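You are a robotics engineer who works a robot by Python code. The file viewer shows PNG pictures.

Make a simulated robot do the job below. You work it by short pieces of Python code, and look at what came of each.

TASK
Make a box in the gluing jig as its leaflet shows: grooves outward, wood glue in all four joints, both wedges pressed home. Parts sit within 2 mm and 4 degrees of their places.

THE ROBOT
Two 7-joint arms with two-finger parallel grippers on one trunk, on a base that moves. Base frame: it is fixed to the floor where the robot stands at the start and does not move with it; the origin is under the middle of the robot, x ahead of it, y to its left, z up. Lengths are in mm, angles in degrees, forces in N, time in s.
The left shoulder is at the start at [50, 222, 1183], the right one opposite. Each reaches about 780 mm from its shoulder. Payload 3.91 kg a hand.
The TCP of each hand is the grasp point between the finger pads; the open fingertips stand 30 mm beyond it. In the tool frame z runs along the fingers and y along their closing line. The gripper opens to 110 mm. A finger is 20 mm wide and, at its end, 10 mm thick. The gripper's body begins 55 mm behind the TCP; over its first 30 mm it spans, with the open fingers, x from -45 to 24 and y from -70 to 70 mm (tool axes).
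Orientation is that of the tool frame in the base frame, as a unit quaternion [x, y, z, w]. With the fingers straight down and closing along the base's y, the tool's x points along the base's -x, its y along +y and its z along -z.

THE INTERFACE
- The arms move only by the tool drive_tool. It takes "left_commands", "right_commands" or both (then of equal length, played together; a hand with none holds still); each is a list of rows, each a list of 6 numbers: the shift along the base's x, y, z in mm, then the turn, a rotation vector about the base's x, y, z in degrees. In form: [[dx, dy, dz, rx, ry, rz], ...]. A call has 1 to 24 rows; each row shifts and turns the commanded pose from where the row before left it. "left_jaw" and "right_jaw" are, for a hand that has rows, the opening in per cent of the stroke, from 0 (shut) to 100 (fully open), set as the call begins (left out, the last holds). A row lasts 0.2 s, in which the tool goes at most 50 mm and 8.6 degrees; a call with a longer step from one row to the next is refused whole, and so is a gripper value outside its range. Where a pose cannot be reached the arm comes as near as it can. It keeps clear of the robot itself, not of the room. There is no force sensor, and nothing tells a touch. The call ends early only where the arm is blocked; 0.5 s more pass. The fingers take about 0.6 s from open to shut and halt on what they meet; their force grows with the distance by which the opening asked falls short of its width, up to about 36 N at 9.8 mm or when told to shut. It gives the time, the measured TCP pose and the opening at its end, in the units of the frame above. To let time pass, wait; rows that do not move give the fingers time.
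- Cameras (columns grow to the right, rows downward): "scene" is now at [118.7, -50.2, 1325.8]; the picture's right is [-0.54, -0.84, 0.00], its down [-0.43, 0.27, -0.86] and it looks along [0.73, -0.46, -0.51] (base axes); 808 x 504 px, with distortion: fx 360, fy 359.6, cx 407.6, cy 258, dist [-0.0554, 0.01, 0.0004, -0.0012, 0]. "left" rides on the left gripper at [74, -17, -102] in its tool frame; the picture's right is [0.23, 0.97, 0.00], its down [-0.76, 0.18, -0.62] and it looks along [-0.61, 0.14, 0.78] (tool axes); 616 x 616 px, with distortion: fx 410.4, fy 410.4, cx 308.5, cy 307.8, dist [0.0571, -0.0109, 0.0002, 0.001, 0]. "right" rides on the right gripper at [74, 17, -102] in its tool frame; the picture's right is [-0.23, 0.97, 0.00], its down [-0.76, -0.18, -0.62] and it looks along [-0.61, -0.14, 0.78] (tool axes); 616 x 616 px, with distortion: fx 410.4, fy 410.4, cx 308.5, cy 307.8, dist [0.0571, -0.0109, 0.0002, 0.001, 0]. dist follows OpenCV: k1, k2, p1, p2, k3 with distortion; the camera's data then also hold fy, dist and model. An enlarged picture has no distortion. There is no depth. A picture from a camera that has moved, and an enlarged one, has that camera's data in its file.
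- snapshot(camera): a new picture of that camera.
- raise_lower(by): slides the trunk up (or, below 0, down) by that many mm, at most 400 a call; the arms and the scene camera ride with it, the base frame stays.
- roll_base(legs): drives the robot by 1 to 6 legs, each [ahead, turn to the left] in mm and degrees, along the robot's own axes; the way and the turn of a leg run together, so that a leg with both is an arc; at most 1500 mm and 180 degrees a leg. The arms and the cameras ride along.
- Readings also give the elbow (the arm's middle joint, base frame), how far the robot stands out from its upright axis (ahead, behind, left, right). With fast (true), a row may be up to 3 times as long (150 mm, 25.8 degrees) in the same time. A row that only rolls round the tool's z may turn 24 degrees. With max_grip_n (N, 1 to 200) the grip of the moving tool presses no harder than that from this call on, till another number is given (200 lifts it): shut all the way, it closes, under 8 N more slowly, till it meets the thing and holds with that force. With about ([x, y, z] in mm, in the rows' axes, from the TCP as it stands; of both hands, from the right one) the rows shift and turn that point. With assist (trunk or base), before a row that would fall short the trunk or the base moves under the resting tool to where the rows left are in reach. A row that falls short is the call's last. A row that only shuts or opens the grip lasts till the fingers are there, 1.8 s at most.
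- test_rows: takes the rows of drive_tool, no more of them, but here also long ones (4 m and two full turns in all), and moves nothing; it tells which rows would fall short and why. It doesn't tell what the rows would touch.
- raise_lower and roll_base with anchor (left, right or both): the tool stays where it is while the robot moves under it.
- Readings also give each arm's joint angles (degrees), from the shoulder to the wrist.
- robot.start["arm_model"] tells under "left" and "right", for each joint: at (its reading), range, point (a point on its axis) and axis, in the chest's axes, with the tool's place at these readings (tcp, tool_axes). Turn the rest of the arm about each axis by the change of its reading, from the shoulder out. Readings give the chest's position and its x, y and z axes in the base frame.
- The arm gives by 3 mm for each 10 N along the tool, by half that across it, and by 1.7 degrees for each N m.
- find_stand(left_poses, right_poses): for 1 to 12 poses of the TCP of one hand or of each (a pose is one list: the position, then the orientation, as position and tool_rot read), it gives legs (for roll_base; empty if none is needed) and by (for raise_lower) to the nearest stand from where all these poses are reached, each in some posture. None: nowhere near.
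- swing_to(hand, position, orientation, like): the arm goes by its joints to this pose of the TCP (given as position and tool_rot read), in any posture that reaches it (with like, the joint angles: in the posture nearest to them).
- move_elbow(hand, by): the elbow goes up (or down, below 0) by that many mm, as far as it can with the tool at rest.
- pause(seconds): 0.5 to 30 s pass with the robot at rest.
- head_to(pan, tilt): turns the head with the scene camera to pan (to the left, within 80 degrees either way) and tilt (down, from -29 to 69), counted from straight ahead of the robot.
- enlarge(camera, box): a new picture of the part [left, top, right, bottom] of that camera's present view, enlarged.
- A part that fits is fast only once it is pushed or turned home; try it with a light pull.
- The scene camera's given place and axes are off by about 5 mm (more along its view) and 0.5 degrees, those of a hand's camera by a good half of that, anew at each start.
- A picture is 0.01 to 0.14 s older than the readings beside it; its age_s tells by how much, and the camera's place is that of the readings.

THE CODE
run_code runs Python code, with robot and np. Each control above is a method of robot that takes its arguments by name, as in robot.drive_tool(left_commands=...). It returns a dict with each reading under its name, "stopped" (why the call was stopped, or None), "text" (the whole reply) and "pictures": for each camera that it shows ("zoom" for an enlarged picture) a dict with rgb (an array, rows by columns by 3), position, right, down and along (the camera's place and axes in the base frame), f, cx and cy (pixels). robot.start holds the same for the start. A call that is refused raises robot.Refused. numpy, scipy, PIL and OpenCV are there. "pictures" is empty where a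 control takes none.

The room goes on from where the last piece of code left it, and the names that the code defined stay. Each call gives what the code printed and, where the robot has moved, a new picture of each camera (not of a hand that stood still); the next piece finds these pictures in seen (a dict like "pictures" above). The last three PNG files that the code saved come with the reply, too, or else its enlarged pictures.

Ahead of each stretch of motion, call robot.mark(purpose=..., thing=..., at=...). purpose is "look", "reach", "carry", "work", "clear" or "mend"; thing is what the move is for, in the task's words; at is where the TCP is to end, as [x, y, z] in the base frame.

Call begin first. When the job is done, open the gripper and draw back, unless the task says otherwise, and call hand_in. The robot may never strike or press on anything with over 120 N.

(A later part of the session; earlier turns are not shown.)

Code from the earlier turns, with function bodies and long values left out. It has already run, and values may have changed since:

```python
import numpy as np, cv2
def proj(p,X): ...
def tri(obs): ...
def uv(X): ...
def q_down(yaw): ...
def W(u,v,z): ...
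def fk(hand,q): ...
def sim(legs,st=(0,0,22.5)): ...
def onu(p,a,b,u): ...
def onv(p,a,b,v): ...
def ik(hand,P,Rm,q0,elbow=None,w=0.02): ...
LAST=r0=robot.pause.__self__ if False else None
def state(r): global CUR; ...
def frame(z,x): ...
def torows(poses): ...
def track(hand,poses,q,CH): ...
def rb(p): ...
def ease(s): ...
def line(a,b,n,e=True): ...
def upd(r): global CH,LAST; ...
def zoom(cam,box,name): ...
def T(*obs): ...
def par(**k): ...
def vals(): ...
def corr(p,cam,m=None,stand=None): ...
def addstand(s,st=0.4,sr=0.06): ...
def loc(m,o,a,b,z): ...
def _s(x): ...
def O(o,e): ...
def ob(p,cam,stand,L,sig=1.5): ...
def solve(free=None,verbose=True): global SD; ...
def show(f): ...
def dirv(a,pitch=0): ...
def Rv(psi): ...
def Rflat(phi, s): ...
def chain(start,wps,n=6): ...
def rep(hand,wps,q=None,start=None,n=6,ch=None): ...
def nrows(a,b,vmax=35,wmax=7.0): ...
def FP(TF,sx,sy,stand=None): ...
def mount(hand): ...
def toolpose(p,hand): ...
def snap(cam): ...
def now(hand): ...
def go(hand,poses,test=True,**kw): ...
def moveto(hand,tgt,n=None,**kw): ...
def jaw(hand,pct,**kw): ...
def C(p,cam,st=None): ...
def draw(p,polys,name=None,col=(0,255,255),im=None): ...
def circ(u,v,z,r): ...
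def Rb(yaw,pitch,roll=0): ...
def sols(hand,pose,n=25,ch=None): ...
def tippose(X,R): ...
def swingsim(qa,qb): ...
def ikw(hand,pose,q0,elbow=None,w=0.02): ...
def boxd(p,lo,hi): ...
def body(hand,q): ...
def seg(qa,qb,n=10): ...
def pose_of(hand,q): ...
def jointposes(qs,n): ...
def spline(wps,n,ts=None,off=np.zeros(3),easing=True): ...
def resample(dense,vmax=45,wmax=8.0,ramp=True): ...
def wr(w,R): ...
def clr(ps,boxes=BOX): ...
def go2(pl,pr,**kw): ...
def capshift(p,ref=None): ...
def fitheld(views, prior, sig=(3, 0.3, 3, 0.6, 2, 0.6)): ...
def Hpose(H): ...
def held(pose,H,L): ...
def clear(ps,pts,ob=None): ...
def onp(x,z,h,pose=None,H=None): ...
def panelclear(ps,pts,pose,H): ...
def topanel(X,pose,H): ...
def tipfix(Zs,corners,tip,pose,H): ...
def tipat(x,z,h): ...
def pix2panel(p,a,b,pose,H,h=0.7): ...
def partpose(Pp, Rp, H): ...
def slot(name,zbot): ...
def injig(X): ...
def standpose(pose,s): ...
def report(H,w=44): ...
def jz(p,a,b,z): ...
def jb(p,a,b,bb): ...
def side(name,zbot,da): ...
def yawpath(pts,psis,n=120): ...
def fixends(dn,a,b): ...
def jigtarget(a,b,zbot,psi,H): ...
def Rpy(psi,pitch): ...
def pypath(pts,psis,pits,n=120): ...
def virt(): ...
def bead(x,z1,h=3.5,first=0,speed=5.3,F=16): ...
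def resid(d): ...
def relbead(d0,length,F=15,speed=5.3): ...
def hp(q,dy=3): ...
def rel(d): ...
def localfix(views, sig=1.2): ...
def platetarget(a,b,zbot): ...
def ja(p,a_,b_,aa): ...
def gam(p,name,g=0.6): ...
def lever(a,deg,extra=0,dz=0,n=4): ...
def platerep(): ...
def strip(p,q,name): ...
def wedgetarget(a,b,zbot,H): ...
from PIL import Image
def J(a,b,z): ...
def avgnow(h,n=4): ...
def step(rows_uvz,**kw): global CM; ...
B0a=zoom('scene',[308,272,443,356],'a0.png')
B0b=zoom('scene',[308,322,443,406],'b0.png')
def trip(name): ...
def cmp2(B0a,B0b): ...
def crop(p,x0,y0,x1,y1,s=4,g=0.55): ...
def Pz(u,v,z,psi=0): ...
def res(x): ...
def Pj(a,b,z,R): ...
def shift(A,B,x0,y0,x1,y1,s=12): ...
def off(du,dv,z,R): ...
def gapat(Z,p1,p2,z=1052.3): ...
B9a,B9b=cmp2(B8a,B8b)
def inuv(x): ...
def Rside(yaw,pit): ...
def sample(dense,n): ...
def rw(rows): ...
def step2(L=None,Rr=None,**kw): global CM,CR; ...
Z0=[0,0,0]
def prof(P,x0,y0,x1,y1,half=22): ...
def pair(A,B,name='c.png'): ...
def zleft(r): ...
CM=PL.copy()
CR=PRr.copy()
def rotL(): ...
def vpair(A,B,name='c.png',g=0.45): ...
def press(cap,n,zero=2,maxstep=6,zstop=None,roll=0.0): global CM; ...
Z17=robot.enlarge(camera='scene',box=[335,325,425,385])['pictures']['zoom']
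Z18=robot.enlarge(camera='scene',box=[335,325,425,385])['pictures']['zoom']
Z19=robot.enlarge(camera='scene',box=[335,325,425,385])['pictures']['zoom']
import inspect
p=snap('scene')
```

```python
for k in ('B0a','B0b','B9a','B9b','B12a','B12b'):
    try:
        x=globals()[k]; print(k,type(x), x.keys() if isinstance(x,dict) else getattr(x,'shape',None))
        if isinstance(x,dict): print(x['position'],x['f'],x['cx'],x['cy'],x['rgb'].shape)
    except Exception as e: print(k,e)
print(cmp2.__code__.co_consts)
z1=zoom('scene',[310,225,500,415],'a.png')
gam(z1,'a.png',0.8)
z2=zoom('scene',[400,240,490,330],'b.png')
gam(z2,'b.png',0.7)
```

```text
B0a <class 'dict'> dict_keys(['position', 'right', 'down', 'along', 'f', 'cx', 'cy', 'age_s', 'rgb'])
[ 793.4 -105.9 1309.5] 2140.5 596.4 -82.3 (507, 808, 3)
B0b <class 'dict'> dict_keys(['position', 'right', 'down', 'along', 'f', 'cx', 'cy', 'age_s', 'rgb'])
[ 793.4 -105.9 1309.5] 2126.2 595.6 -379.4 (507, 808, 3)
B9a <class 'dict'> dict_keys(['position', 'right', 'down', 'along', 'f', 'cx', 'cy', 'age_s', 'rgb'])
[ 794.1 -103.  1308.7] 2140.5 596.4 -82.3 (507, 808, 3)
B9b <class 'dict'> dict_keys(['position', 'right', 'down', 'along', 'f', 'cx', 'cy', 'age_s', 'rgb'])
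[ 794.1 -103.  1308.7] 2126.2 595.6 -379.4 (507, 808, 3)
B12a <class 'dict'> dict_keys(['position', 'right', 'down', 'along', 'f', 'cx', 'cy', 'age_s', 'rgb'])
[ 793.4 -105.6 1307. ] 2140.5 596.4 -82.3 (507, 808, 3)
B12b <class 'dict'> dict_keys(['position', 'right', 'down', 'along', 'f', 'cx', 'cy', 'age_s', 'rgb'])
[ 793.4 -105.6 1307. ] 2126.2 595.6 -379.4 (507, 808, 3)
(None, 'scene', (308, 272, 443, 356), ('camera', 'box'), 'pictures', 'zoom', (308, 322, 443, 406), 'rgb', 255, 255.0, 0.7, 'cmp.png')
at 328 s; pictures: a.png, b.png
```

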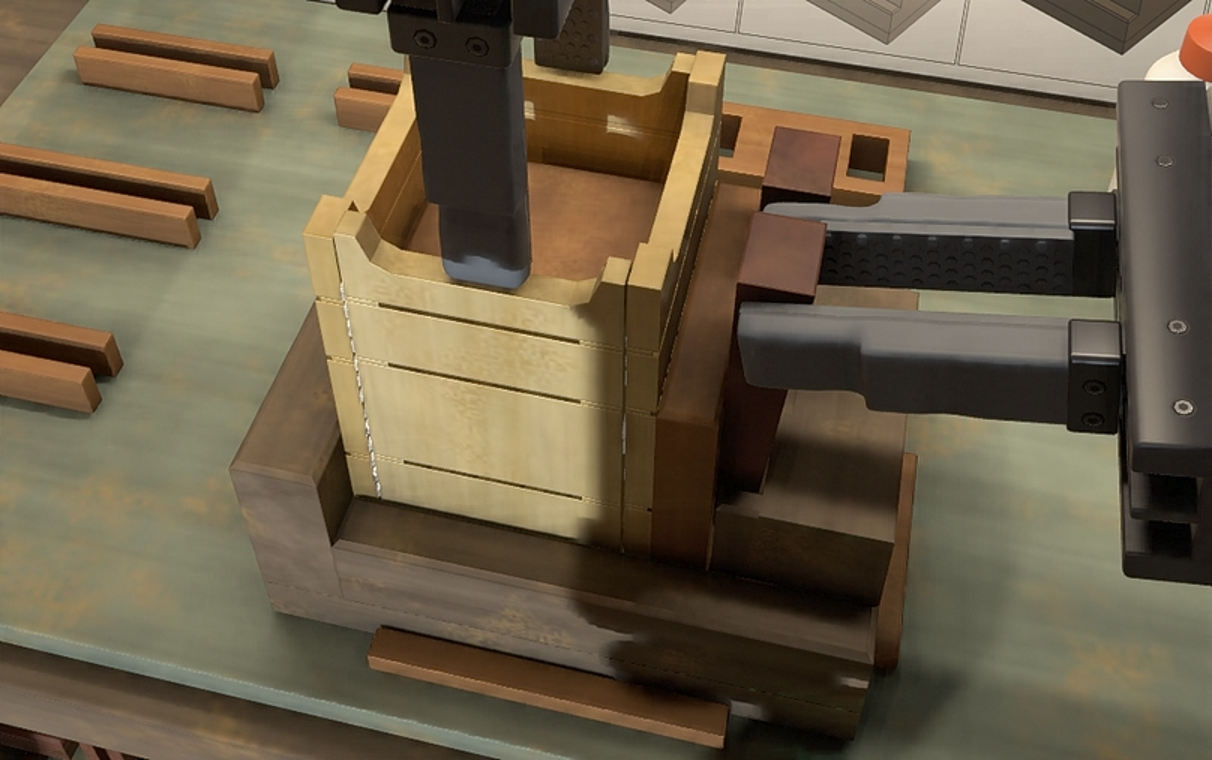

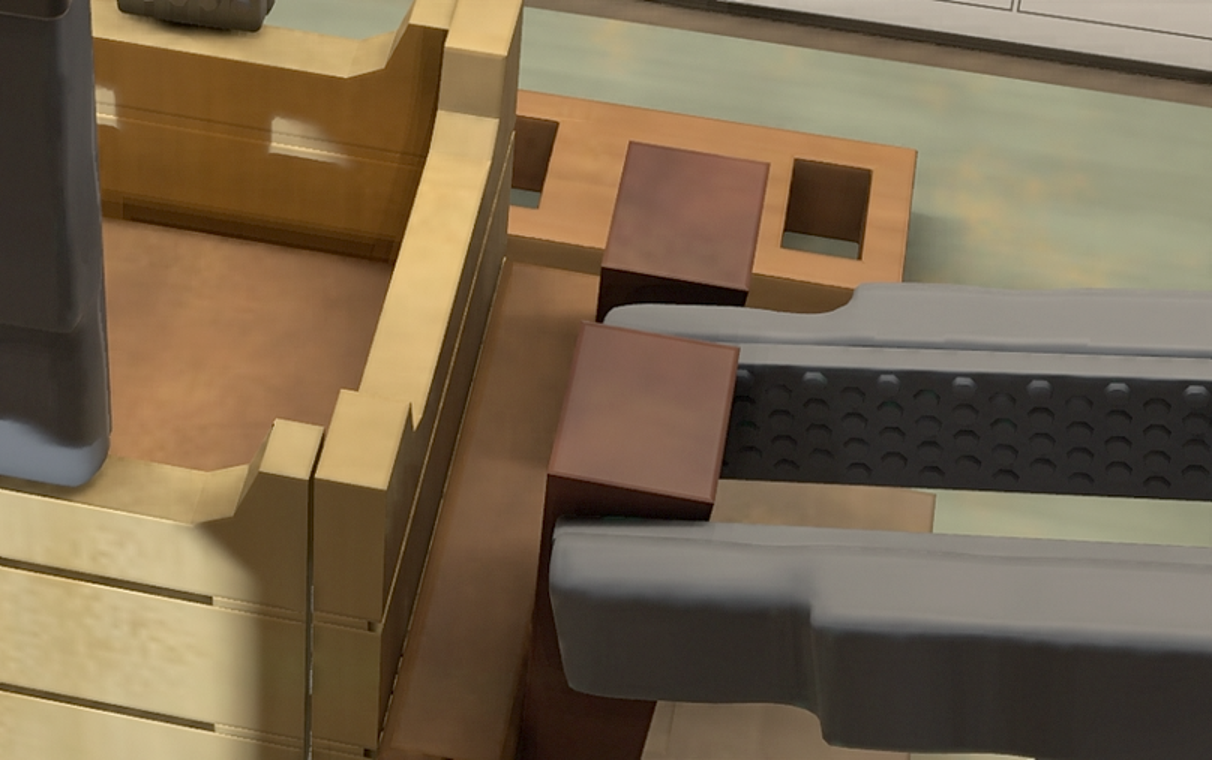

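```python
Na=robot.enlarge(camera='scene',box=[308,272,443,356])['pictures']['zoom']
Nb=robot.enlarge(camera='scene',box=[308,322,443,406])['pictures']['zoom']
def g_(p,g=0.7): return (255*(np.clip(p['rgb'],0,255)/255.)**g).astype(np.uint8)
Image.fromarray(np.hstack([g_(B0b),g_(Nb)])).save('a.png')
Image.fromarray(np.hstack([g_(B0a),g_(Na)])).save('b.png')
print(Na['position'],Nb['position'])
```

```text
[ 793.4 -105.6 1307. ] [ 793.4 -105.6 1307. ]
at 328 s; pictures: a.png, b.png
```

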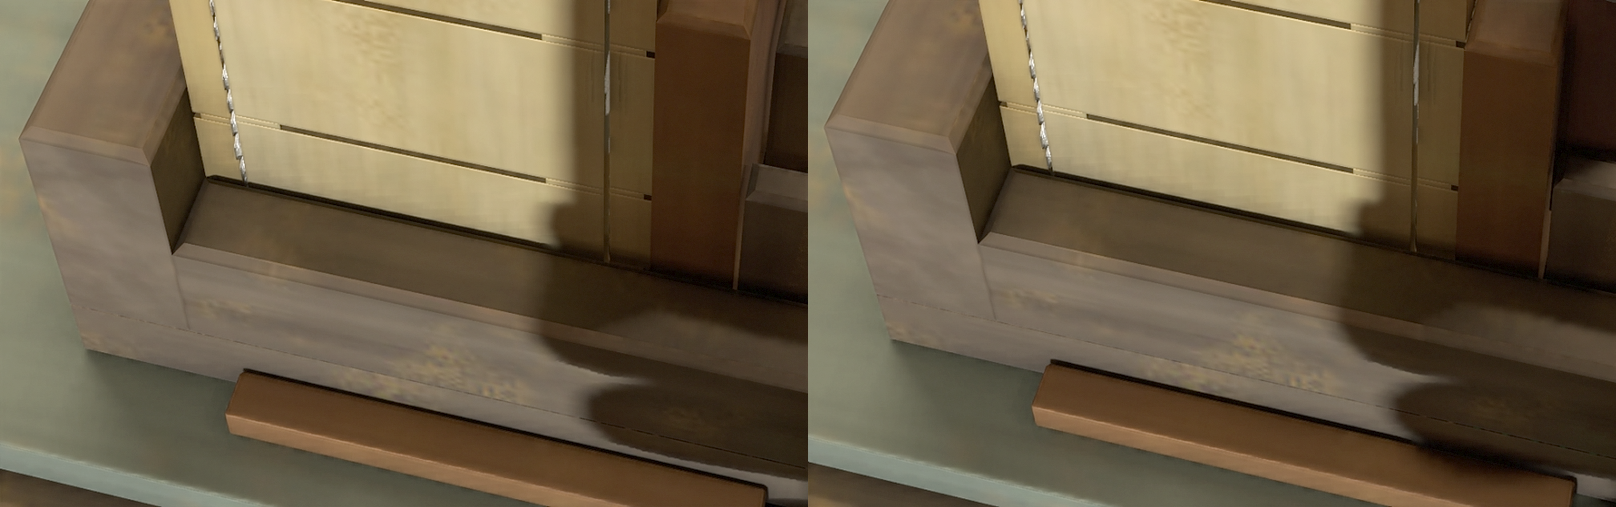

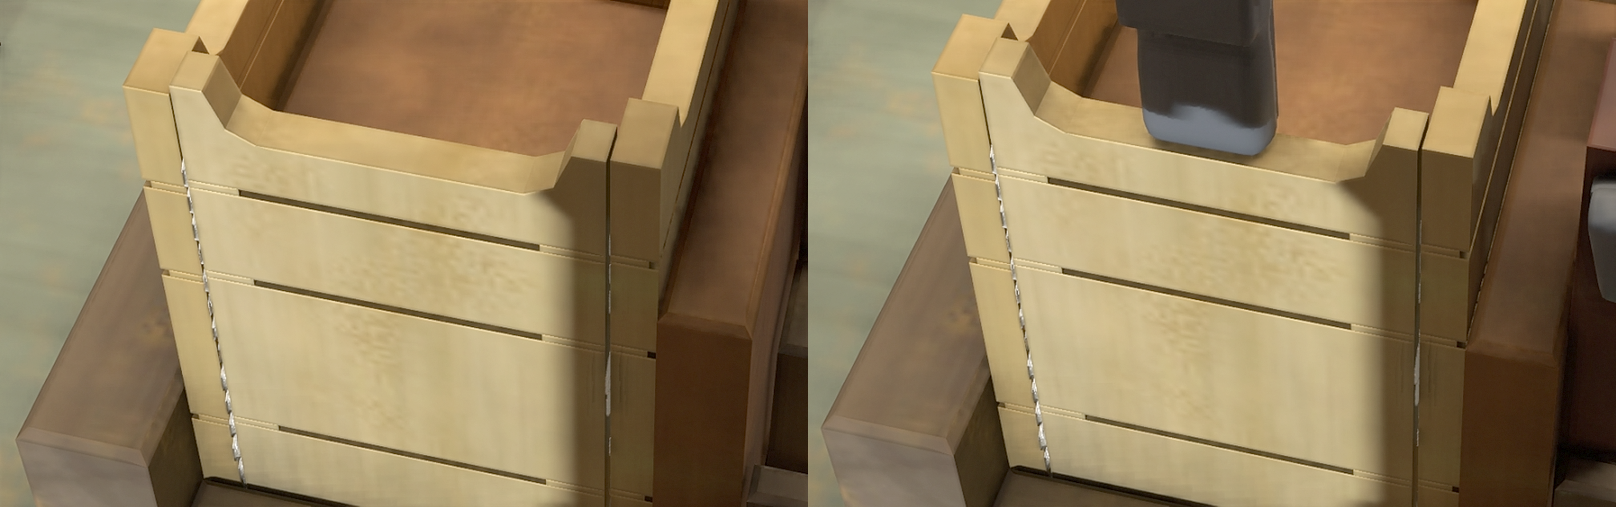

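```python
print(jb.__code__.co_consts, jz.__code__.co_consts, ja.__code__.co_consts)
cz=C(z2,'scene')
for nm,c,r,b in (('W1 nl',602,268,-12),('W1 nr',747,290,-12),('W1 fl',630,141,-36),('W1 fr',770,163,-36),('W2 nl',548,474,36),('W2 nr',713,502,36),('W2 fl',585,321,12),('W2 fr',739,347,12),('plate fl',505,258,-44)):
    print(nm, np.round(jb(cz,c/1.5,r/1.5,b),1), np.round(jb(cz,c,r,b),1))
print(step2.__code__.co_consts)
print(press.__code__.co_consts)
for h in ('left','right'): print(h, now(h)[0], injig(now(h)[0]))
```

```text
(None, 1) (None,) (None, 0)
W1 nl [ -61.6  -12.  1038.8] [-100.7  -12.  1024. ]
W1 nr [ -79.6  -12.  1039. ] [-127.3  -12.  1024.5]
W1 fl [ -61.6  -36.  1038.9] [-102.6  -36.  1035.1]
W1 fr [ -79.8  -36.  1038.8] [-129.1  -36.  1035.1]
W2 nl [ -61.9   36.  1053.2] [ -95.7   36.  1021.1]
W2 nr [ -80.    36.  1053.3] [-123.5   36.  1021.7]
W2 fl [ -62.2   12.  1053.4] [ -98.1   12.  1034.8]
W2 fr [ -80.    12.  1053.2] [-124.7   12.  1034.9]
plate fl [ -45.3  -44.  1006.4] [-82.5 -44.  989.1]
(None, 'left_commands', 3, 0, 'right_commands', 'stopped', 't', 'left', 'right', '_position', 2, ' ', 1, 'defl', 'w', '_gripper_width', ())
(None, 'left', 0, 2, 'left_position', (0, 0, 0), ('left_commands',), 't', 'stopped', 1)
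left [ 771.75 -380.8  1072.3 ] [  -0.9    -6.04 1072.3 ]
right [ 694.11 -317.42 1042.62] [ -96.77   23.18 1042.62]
at 328 s; pictures: none, as the robot has not moved
```

```python
CM=(np.array(now('left')[0])+np.array(LAST['left_position']))/2
CR=(np.array(now('right')[0])+np.array(LAST['right_position']))/2
robot.mark(purpose='work',thing='near wedge',at=[float(x) for x in CR+np.array([0,0,-15])])
step2([[0,0,7],[0,0,9],[0,0,6]],[[0,0,-5],[0,0,-6],[0,0,-4]])
z2=zoom('scene',[400,240,490,330],'b.png'); gam(z2,'b.png',0.7)
```

```text
stopped None t 329.7
  left [  -1.3   -5.5 1092.1] defl [-0.4  0.  -2.4] w 73.0
  right [ -96.    22.2 1030.1] defl [-0.  -0.5  2.3] w 22.8
at 330 s; pictures: scene, right, left, b.png
```

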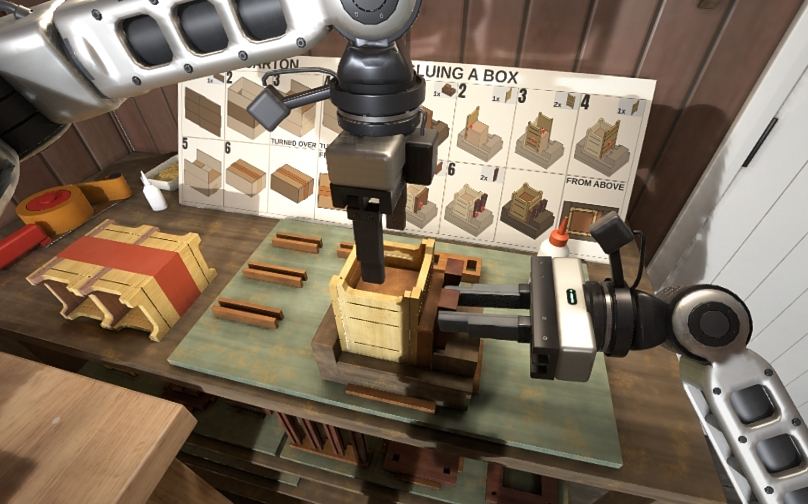

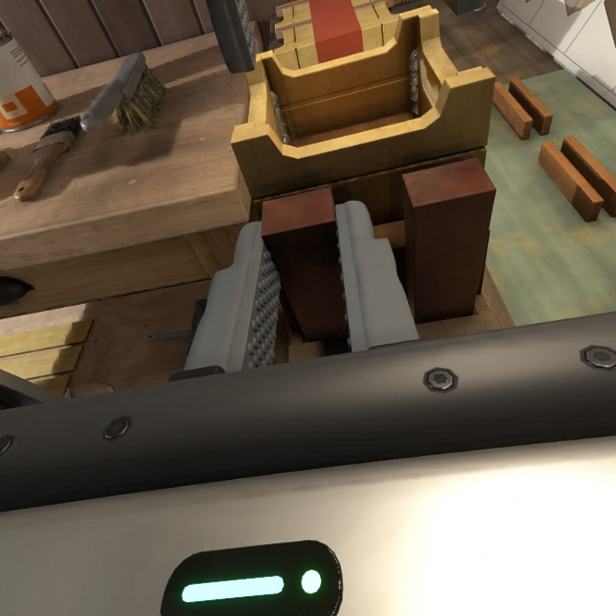

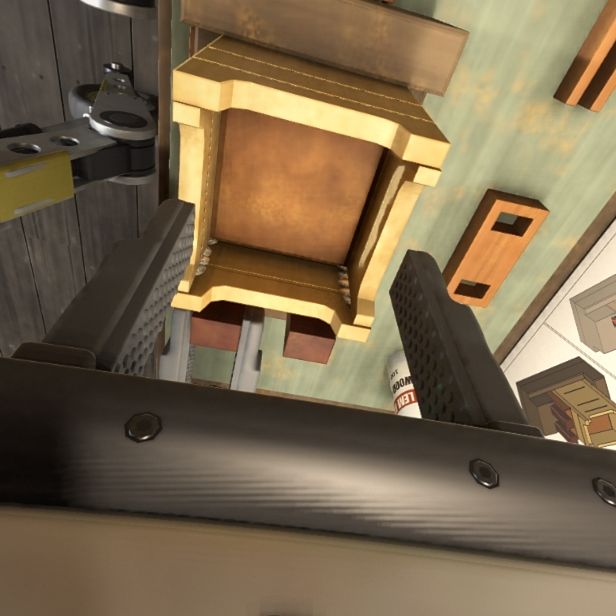

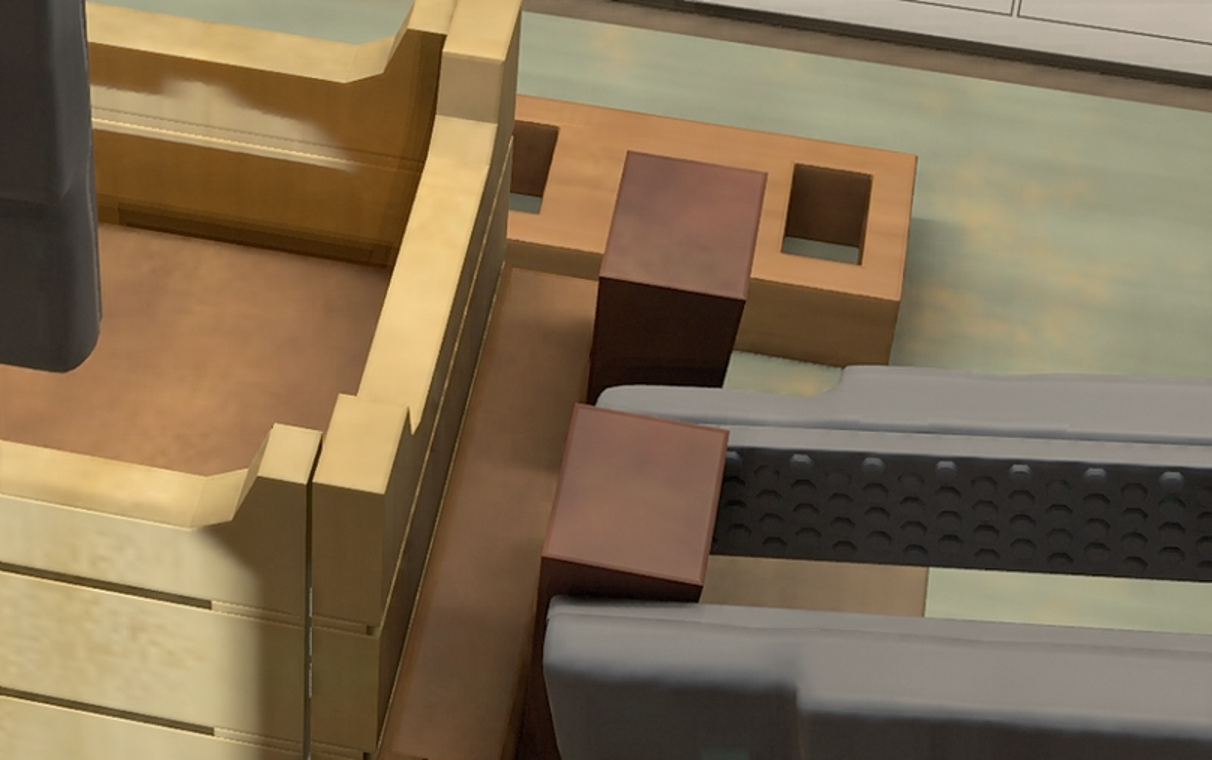

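```python
print(rotL())
r0=-np.array(rotL(),float)/5
Ls=[[-4,0.5,0],[-10,1,0],[-16,1.5,0],[-18,1.5,0],[-14,1,-1],[-7,0,-8],[-0.5,0,-9]]
Ls=[list(l)+([float(x) for x in r0] if i<5 else [0,0,0]) for i,l in enumerate(Ls)]
Rs=[[0,0,0],[0,0,0],[-8,0,1.5],[-18,0,4],[-22,4,9],[-16,6,10],[-8,4,6]]
robot.mark(purpose='reach',thing='both wedges',at=[float(x) for x in loc(vals(),'J',-70.7,0,1076)])
step2(Ls,Rs,left_jaw=35,right_jaw=30)
print(rotL())
z2=zoom('scene',[400,240,490,330],'b.png'); gam(z2,'b.png',0.7)
```

```text
[0.64 0.07 0.16]
stopped None t 332.1
  left [ -70.    -0.8 1075.2] defl [ 0.4 -1.  -1.3] w 38.0
  right [-167.3   36.4 1057.8] defl [ 0.7 -0.6 -0.5] w 33.0
[0.15 0.03 0.27]
at 332 s; pictures: scene, right, left, b.png
```

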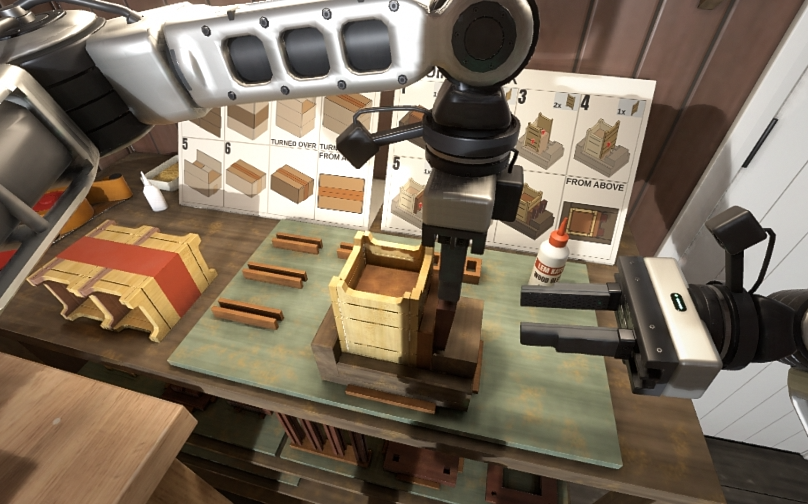

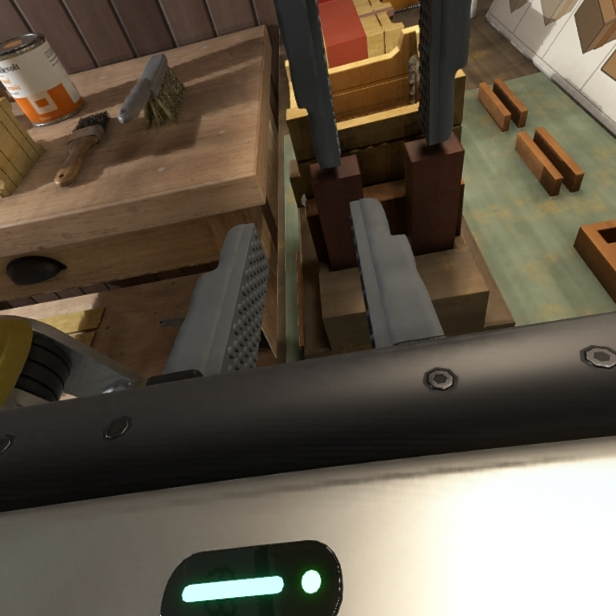

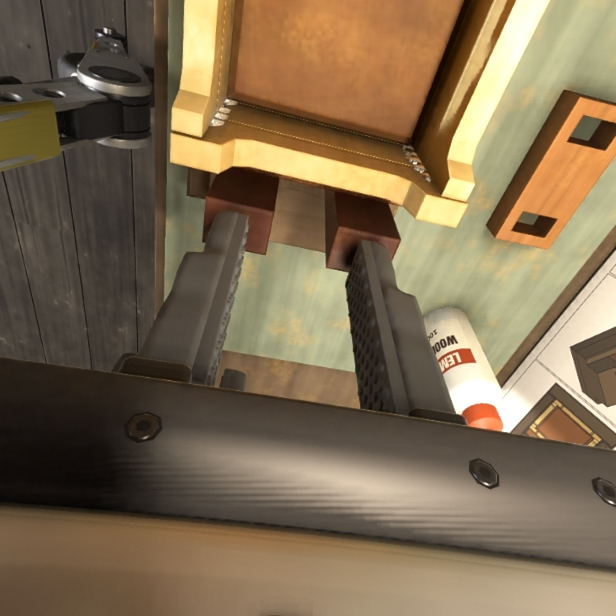

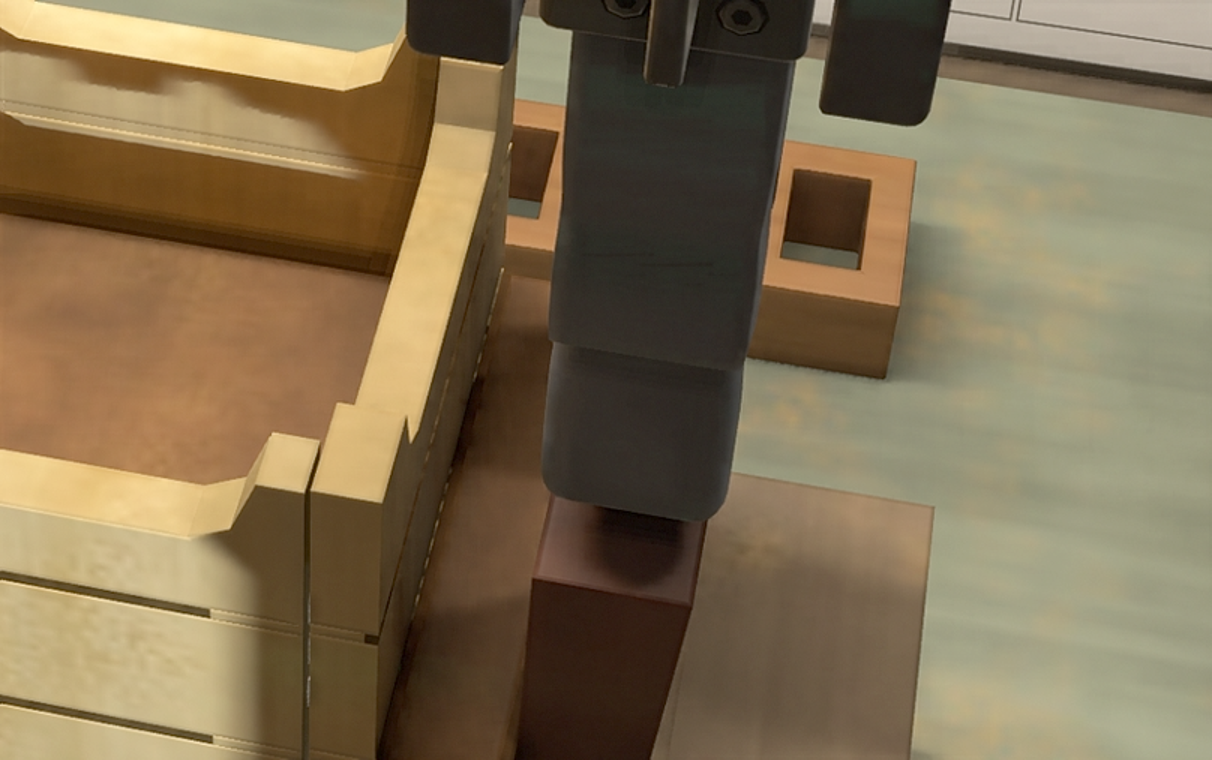

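```python
robot.mark(purpose='work',thing='both wedges',at=[float(x) for x in loc(vals(),'J',-70.7,0,1054)])
step2([[0,0,-6],[0,0,-6],[0,-0.3,-6],[0,-0.4,-6],[0,-0.4,-6],[0,0,0]],None)
print(rotL())
z2=zoom('scene',[400,260,490,350],'b.png'); gam(z2,'b.png',0.6)
z3=zoom('right',[270,110,490,300],'c.png'); gam(z3,'c.png',0.6)
```

```text
stopped None t 333.4
  left [ -70.4   -0.6 1061.1] defl [ 0.   0.3 14.6] w 38.3
  right [-167.5   38.5 1058.5] defl [0.4 1.6 0.2] w 33.0
[-0.35  0.07  0.21]
at 333 s; pictures: scene, left, b.png, c.png
```

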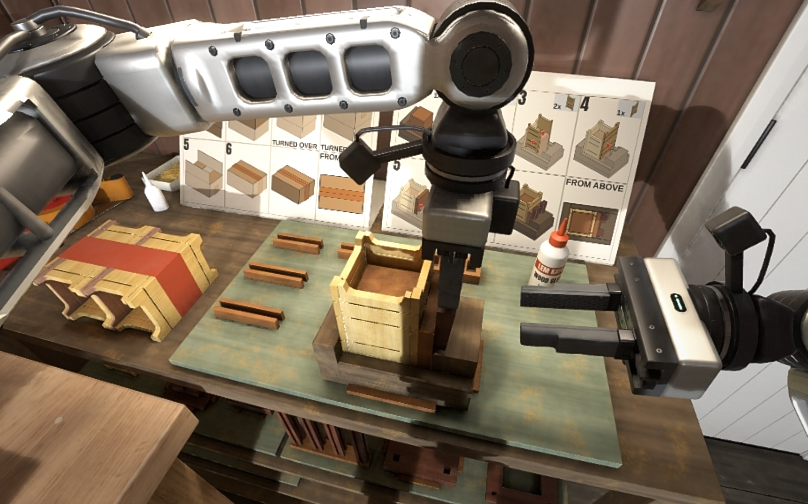

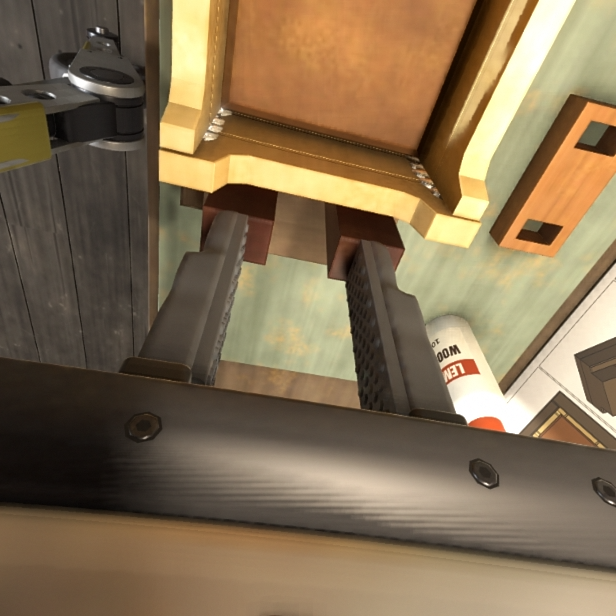

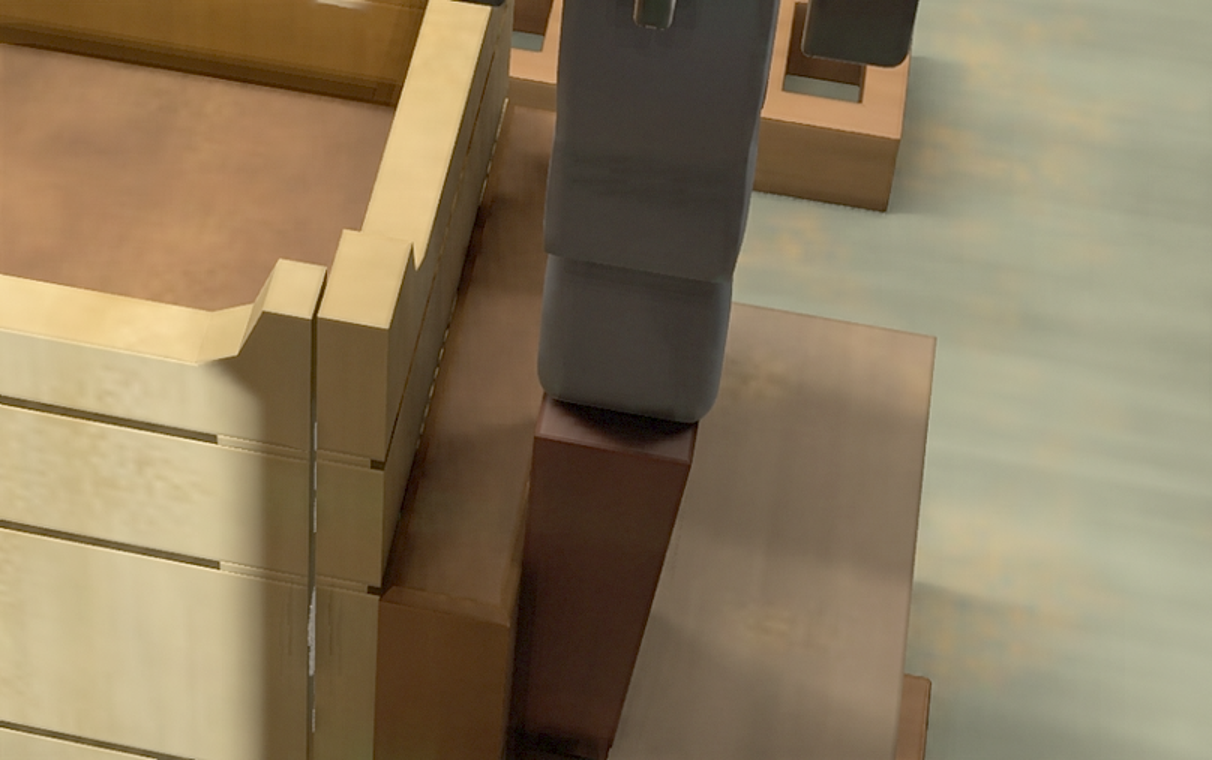

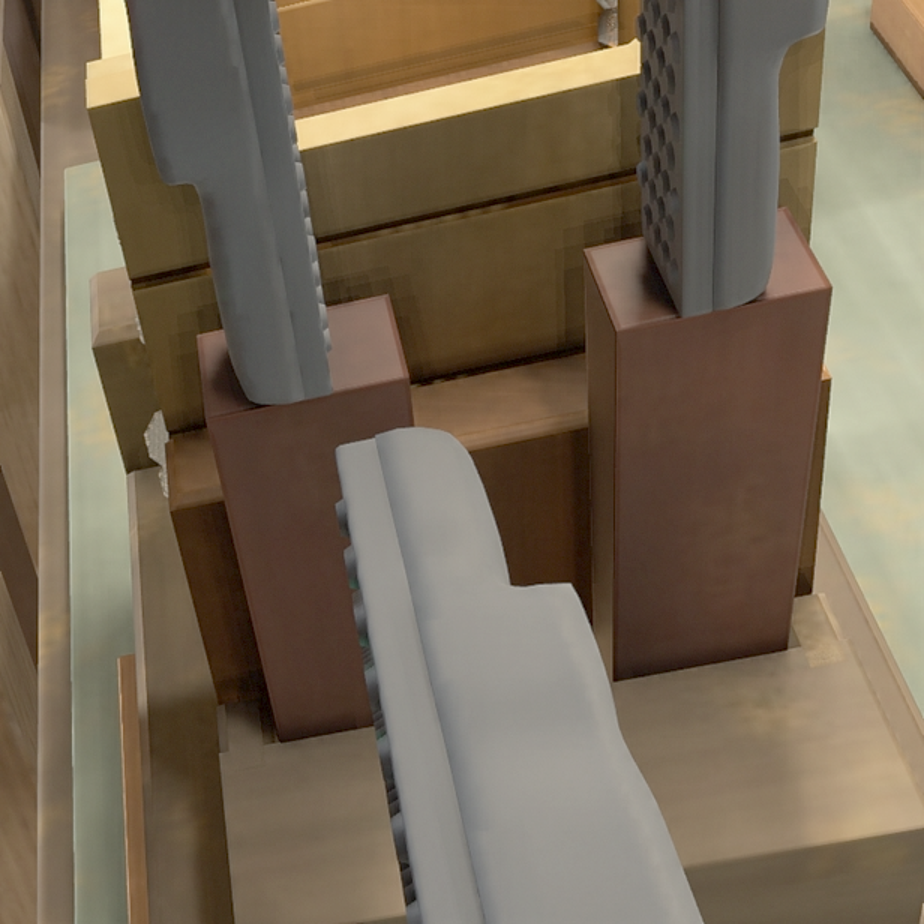

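```python
step2([[0,-0.4,-4],[0,-0.4,-4],[0,-0.3,-3],[0,0,0],[0,0,0]],None)
print(rotL())
z2=zoom('scene',[400,260,490,350],'b.png'); gam(z2,'b.png',0.6)
z3=zoom('right',[270,110,490,300],'c.png'); gam(z3,'c.png',0.6)
```

```text
stopped None t 334.5
  left [ -70.7   -0.3 1059.6] defl [-0.3  1.7 24. ] w 38.3
  right [-167.3   39.7 1057.6] defl [ 0.6  2.7 -0.7] w 33.0
[-0.13 -0.02  0.18]
at 335 s; pictures: scene, b.png, c.png
```

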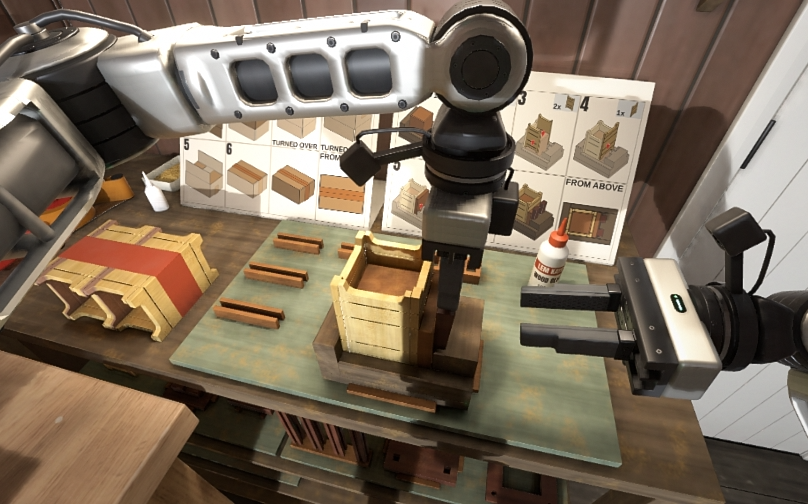

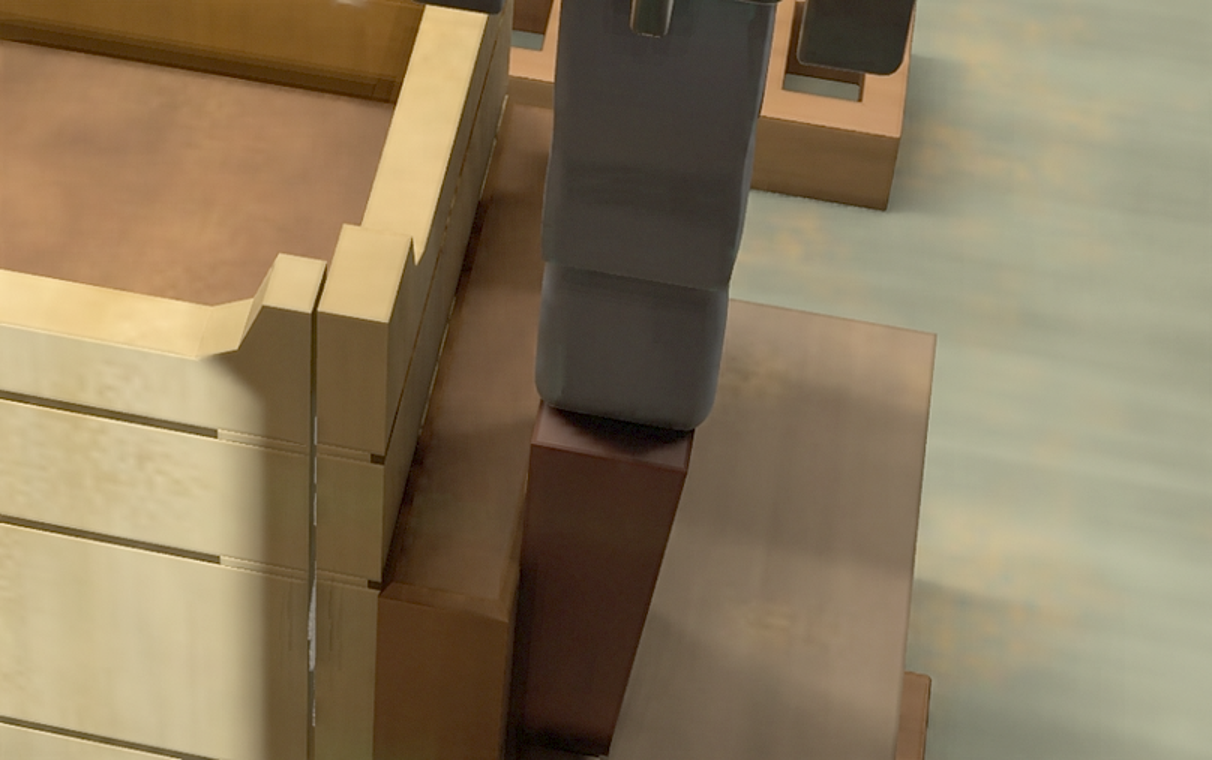

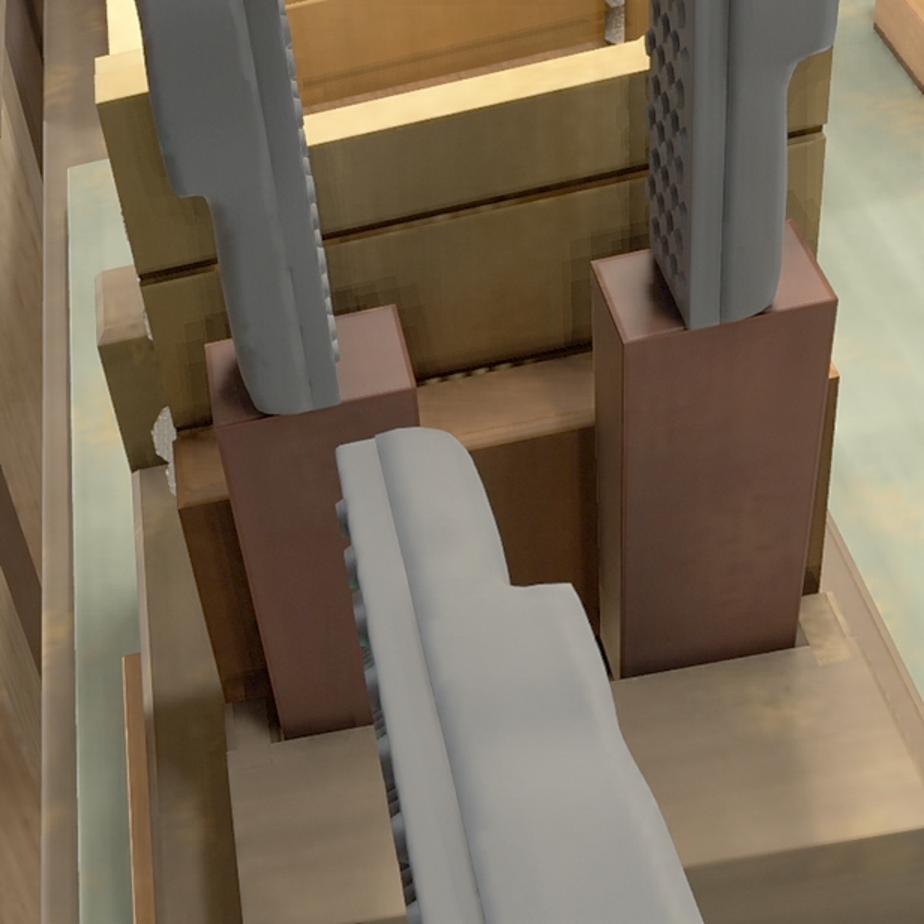

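```python
z2=zoom('scene',[400,260,490,350],'b.png'); gam(z2,'b.png',0.6)
cz=C(z2,'scene')
for nm,c,r,b in (('W2 nl',531,443,36),('W2 nr',686,470,36),('plate nl',380,595,45),('front leg top nl',317,310,44),('front leg top nr',388,322,44)):
    print(nm, np.round(jb(cz,c/1.5,r/1.5,b),1))
print('block', np.round(jz(cz,937/1.5,334/1.5,972),1))
print(injig(now('left')[0]))
```

```text
W2 nl [ -60.6   36.  1029.6]
W2 nr [ -78.7   36.  1029.8]
plate nl [ -45.1   45.  1007.4]
front leg top nl [ -36.7   44.  1055.3]
front leg top nr [ -44.7   44.  1055.4]
block [-110.1  -44.6  972. ]
[ -70.63   -0.04 1059.41]
at 335 s; pictures: b.png
```

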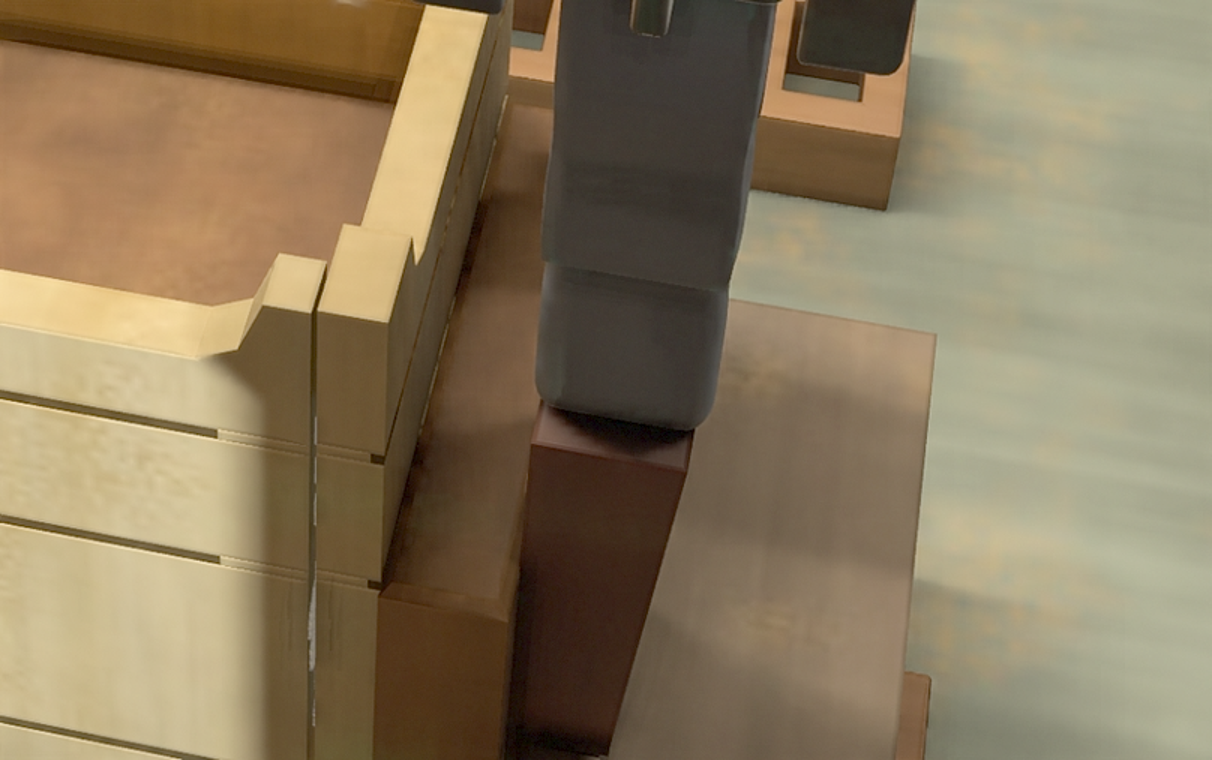

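```python
step2([[0,0,-0.3]]*3+[[0,0,0]]*5,None)
print(injig(now('left')[0]))
```

```text
stopped None t 336.2
  left [ -70.7   -0.3 1059.5] defl [-0.2  1.7 24.9] w 38.3
  right [-168.    39.8 1059.3] defl [-0.   2.8  1. ] w 33.0
[ -70.63   -0.08 1059.34]
at 336 s; pictures: scene
```

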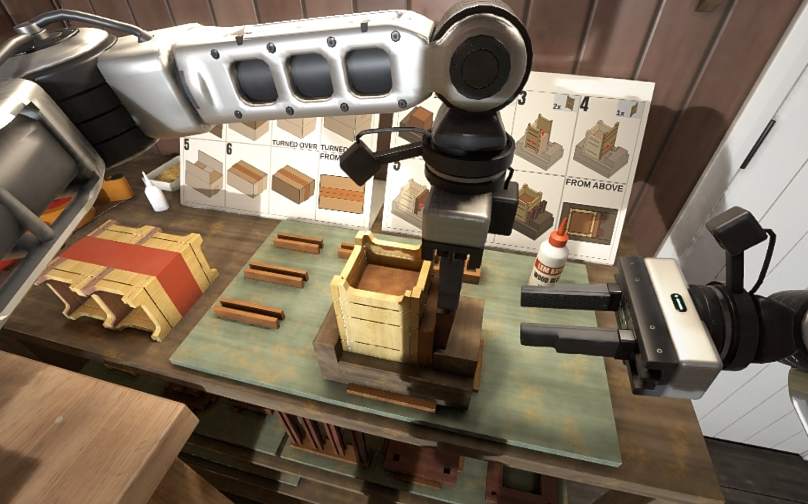

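```python
L1=zoom('scene',[492,172,562,246],'a.png'); gam(L1,'a.png',0.6)
print(L1['rgb'].shape)
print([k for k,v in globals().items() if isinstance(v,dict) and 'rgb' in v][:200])
import os; print([f for f in os.listdir('.') if f.endswith('.png')])
```

```text
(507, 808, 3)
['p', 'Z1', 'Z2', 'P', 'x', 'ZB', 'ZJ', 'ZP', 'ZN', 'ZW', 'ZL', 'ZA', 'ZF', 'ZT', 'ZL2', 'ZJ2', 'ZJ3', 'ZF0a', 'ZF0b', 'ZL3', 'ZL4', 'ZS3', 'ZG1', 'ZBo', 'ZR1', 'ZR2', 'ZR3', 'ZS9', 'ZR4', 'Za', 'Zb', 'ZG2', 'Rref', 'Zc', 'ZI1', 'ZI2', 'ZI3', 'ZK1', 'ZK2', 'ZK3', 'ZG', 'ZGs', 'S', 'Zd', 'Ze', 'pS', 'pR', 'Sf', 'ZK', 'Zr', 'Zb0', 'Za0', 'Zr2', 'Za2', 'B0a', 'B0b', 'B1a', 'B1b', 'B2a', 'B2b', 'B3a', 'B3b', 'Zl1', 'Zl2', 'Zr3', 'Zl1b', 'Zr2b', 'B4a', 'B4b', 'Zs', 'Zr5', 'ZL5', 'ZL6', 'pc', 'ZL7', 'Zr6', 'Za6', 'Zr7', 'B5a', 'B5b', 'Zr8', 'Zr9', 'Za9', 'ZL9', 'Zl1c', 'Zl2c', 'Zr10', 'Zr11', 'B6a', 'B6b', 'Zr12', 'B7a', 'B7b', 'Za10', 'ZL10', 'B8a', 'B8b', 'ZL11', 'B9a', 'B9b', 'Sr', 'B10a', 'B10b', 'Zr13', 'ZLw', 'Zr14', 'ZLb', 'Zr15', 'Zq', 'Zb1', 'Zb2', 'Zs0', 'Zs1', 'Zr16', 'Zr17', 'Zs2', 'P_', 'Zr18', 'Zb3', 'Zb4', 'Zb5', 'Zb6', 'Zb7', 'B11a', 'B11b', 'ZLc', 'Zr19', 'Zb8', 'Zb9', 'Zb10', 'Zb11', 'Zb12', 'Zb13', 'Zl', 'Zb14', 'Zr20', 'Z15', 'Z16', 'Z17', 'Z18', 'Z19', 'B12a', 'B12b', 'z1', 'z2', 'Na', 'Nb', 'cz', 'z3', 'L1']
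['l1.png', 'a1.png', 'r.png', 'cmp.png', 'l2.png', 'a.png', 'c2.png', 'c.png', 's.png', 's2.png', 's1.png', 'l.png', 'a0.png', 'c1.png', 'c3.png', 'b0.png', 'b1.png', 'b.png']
at 336 s; pictures: a.png
```

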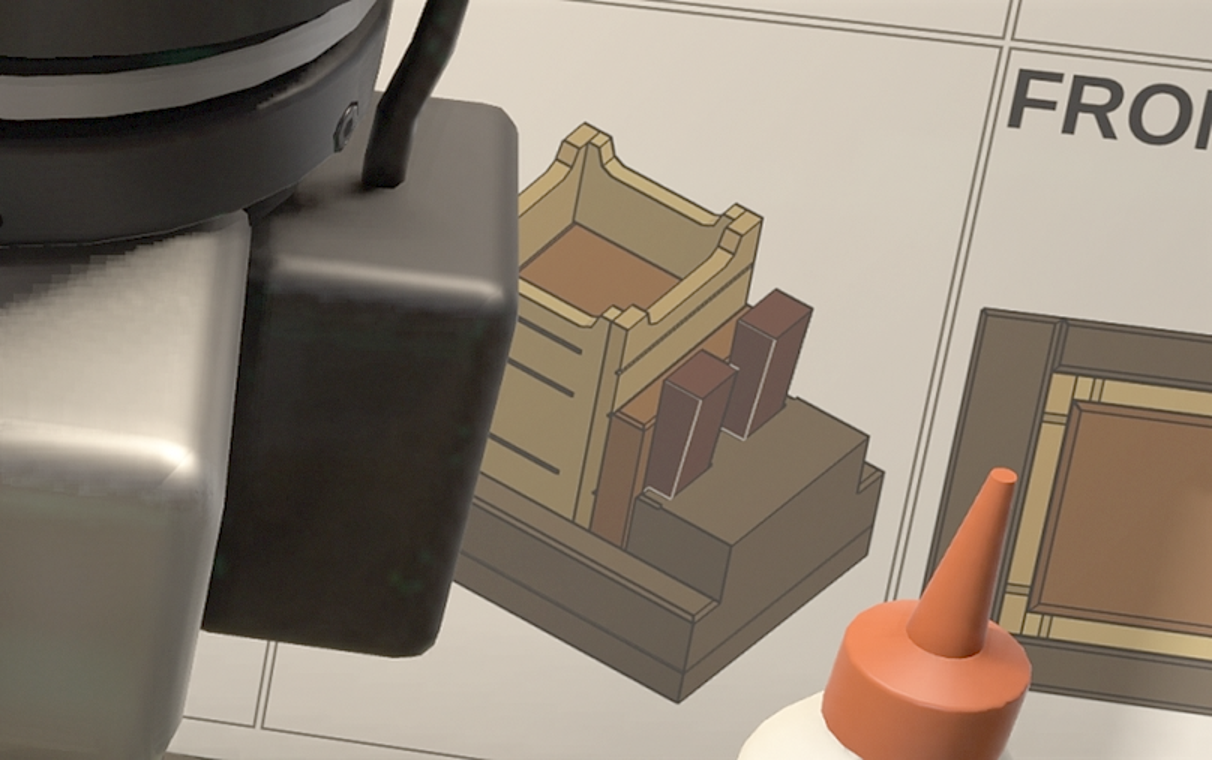

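```python
r=L1['rgb']
x0,y0,x1,y1=370,120,600,400
im=Image.fromarray((255*(np.clip(r[y0:y1,x0:x1],0,255)/255.)**0.7).astype(np.uint8)).resize(((x1-x0)*4,(y1-y0)*4),Image.LANCZOS); im.save('a.png')
L2=robot.enlarge(camera='scene',box=[518,188,552,234])['pictures']['zoom']
print(L2['rgb'].shape,L2['f'],L1['f'])
gam(L2,'b.png',0.6)
```

```text
(507, 808, 3) 3901.4 2421.8
at 336 s; pictures: a.png, b.png
```

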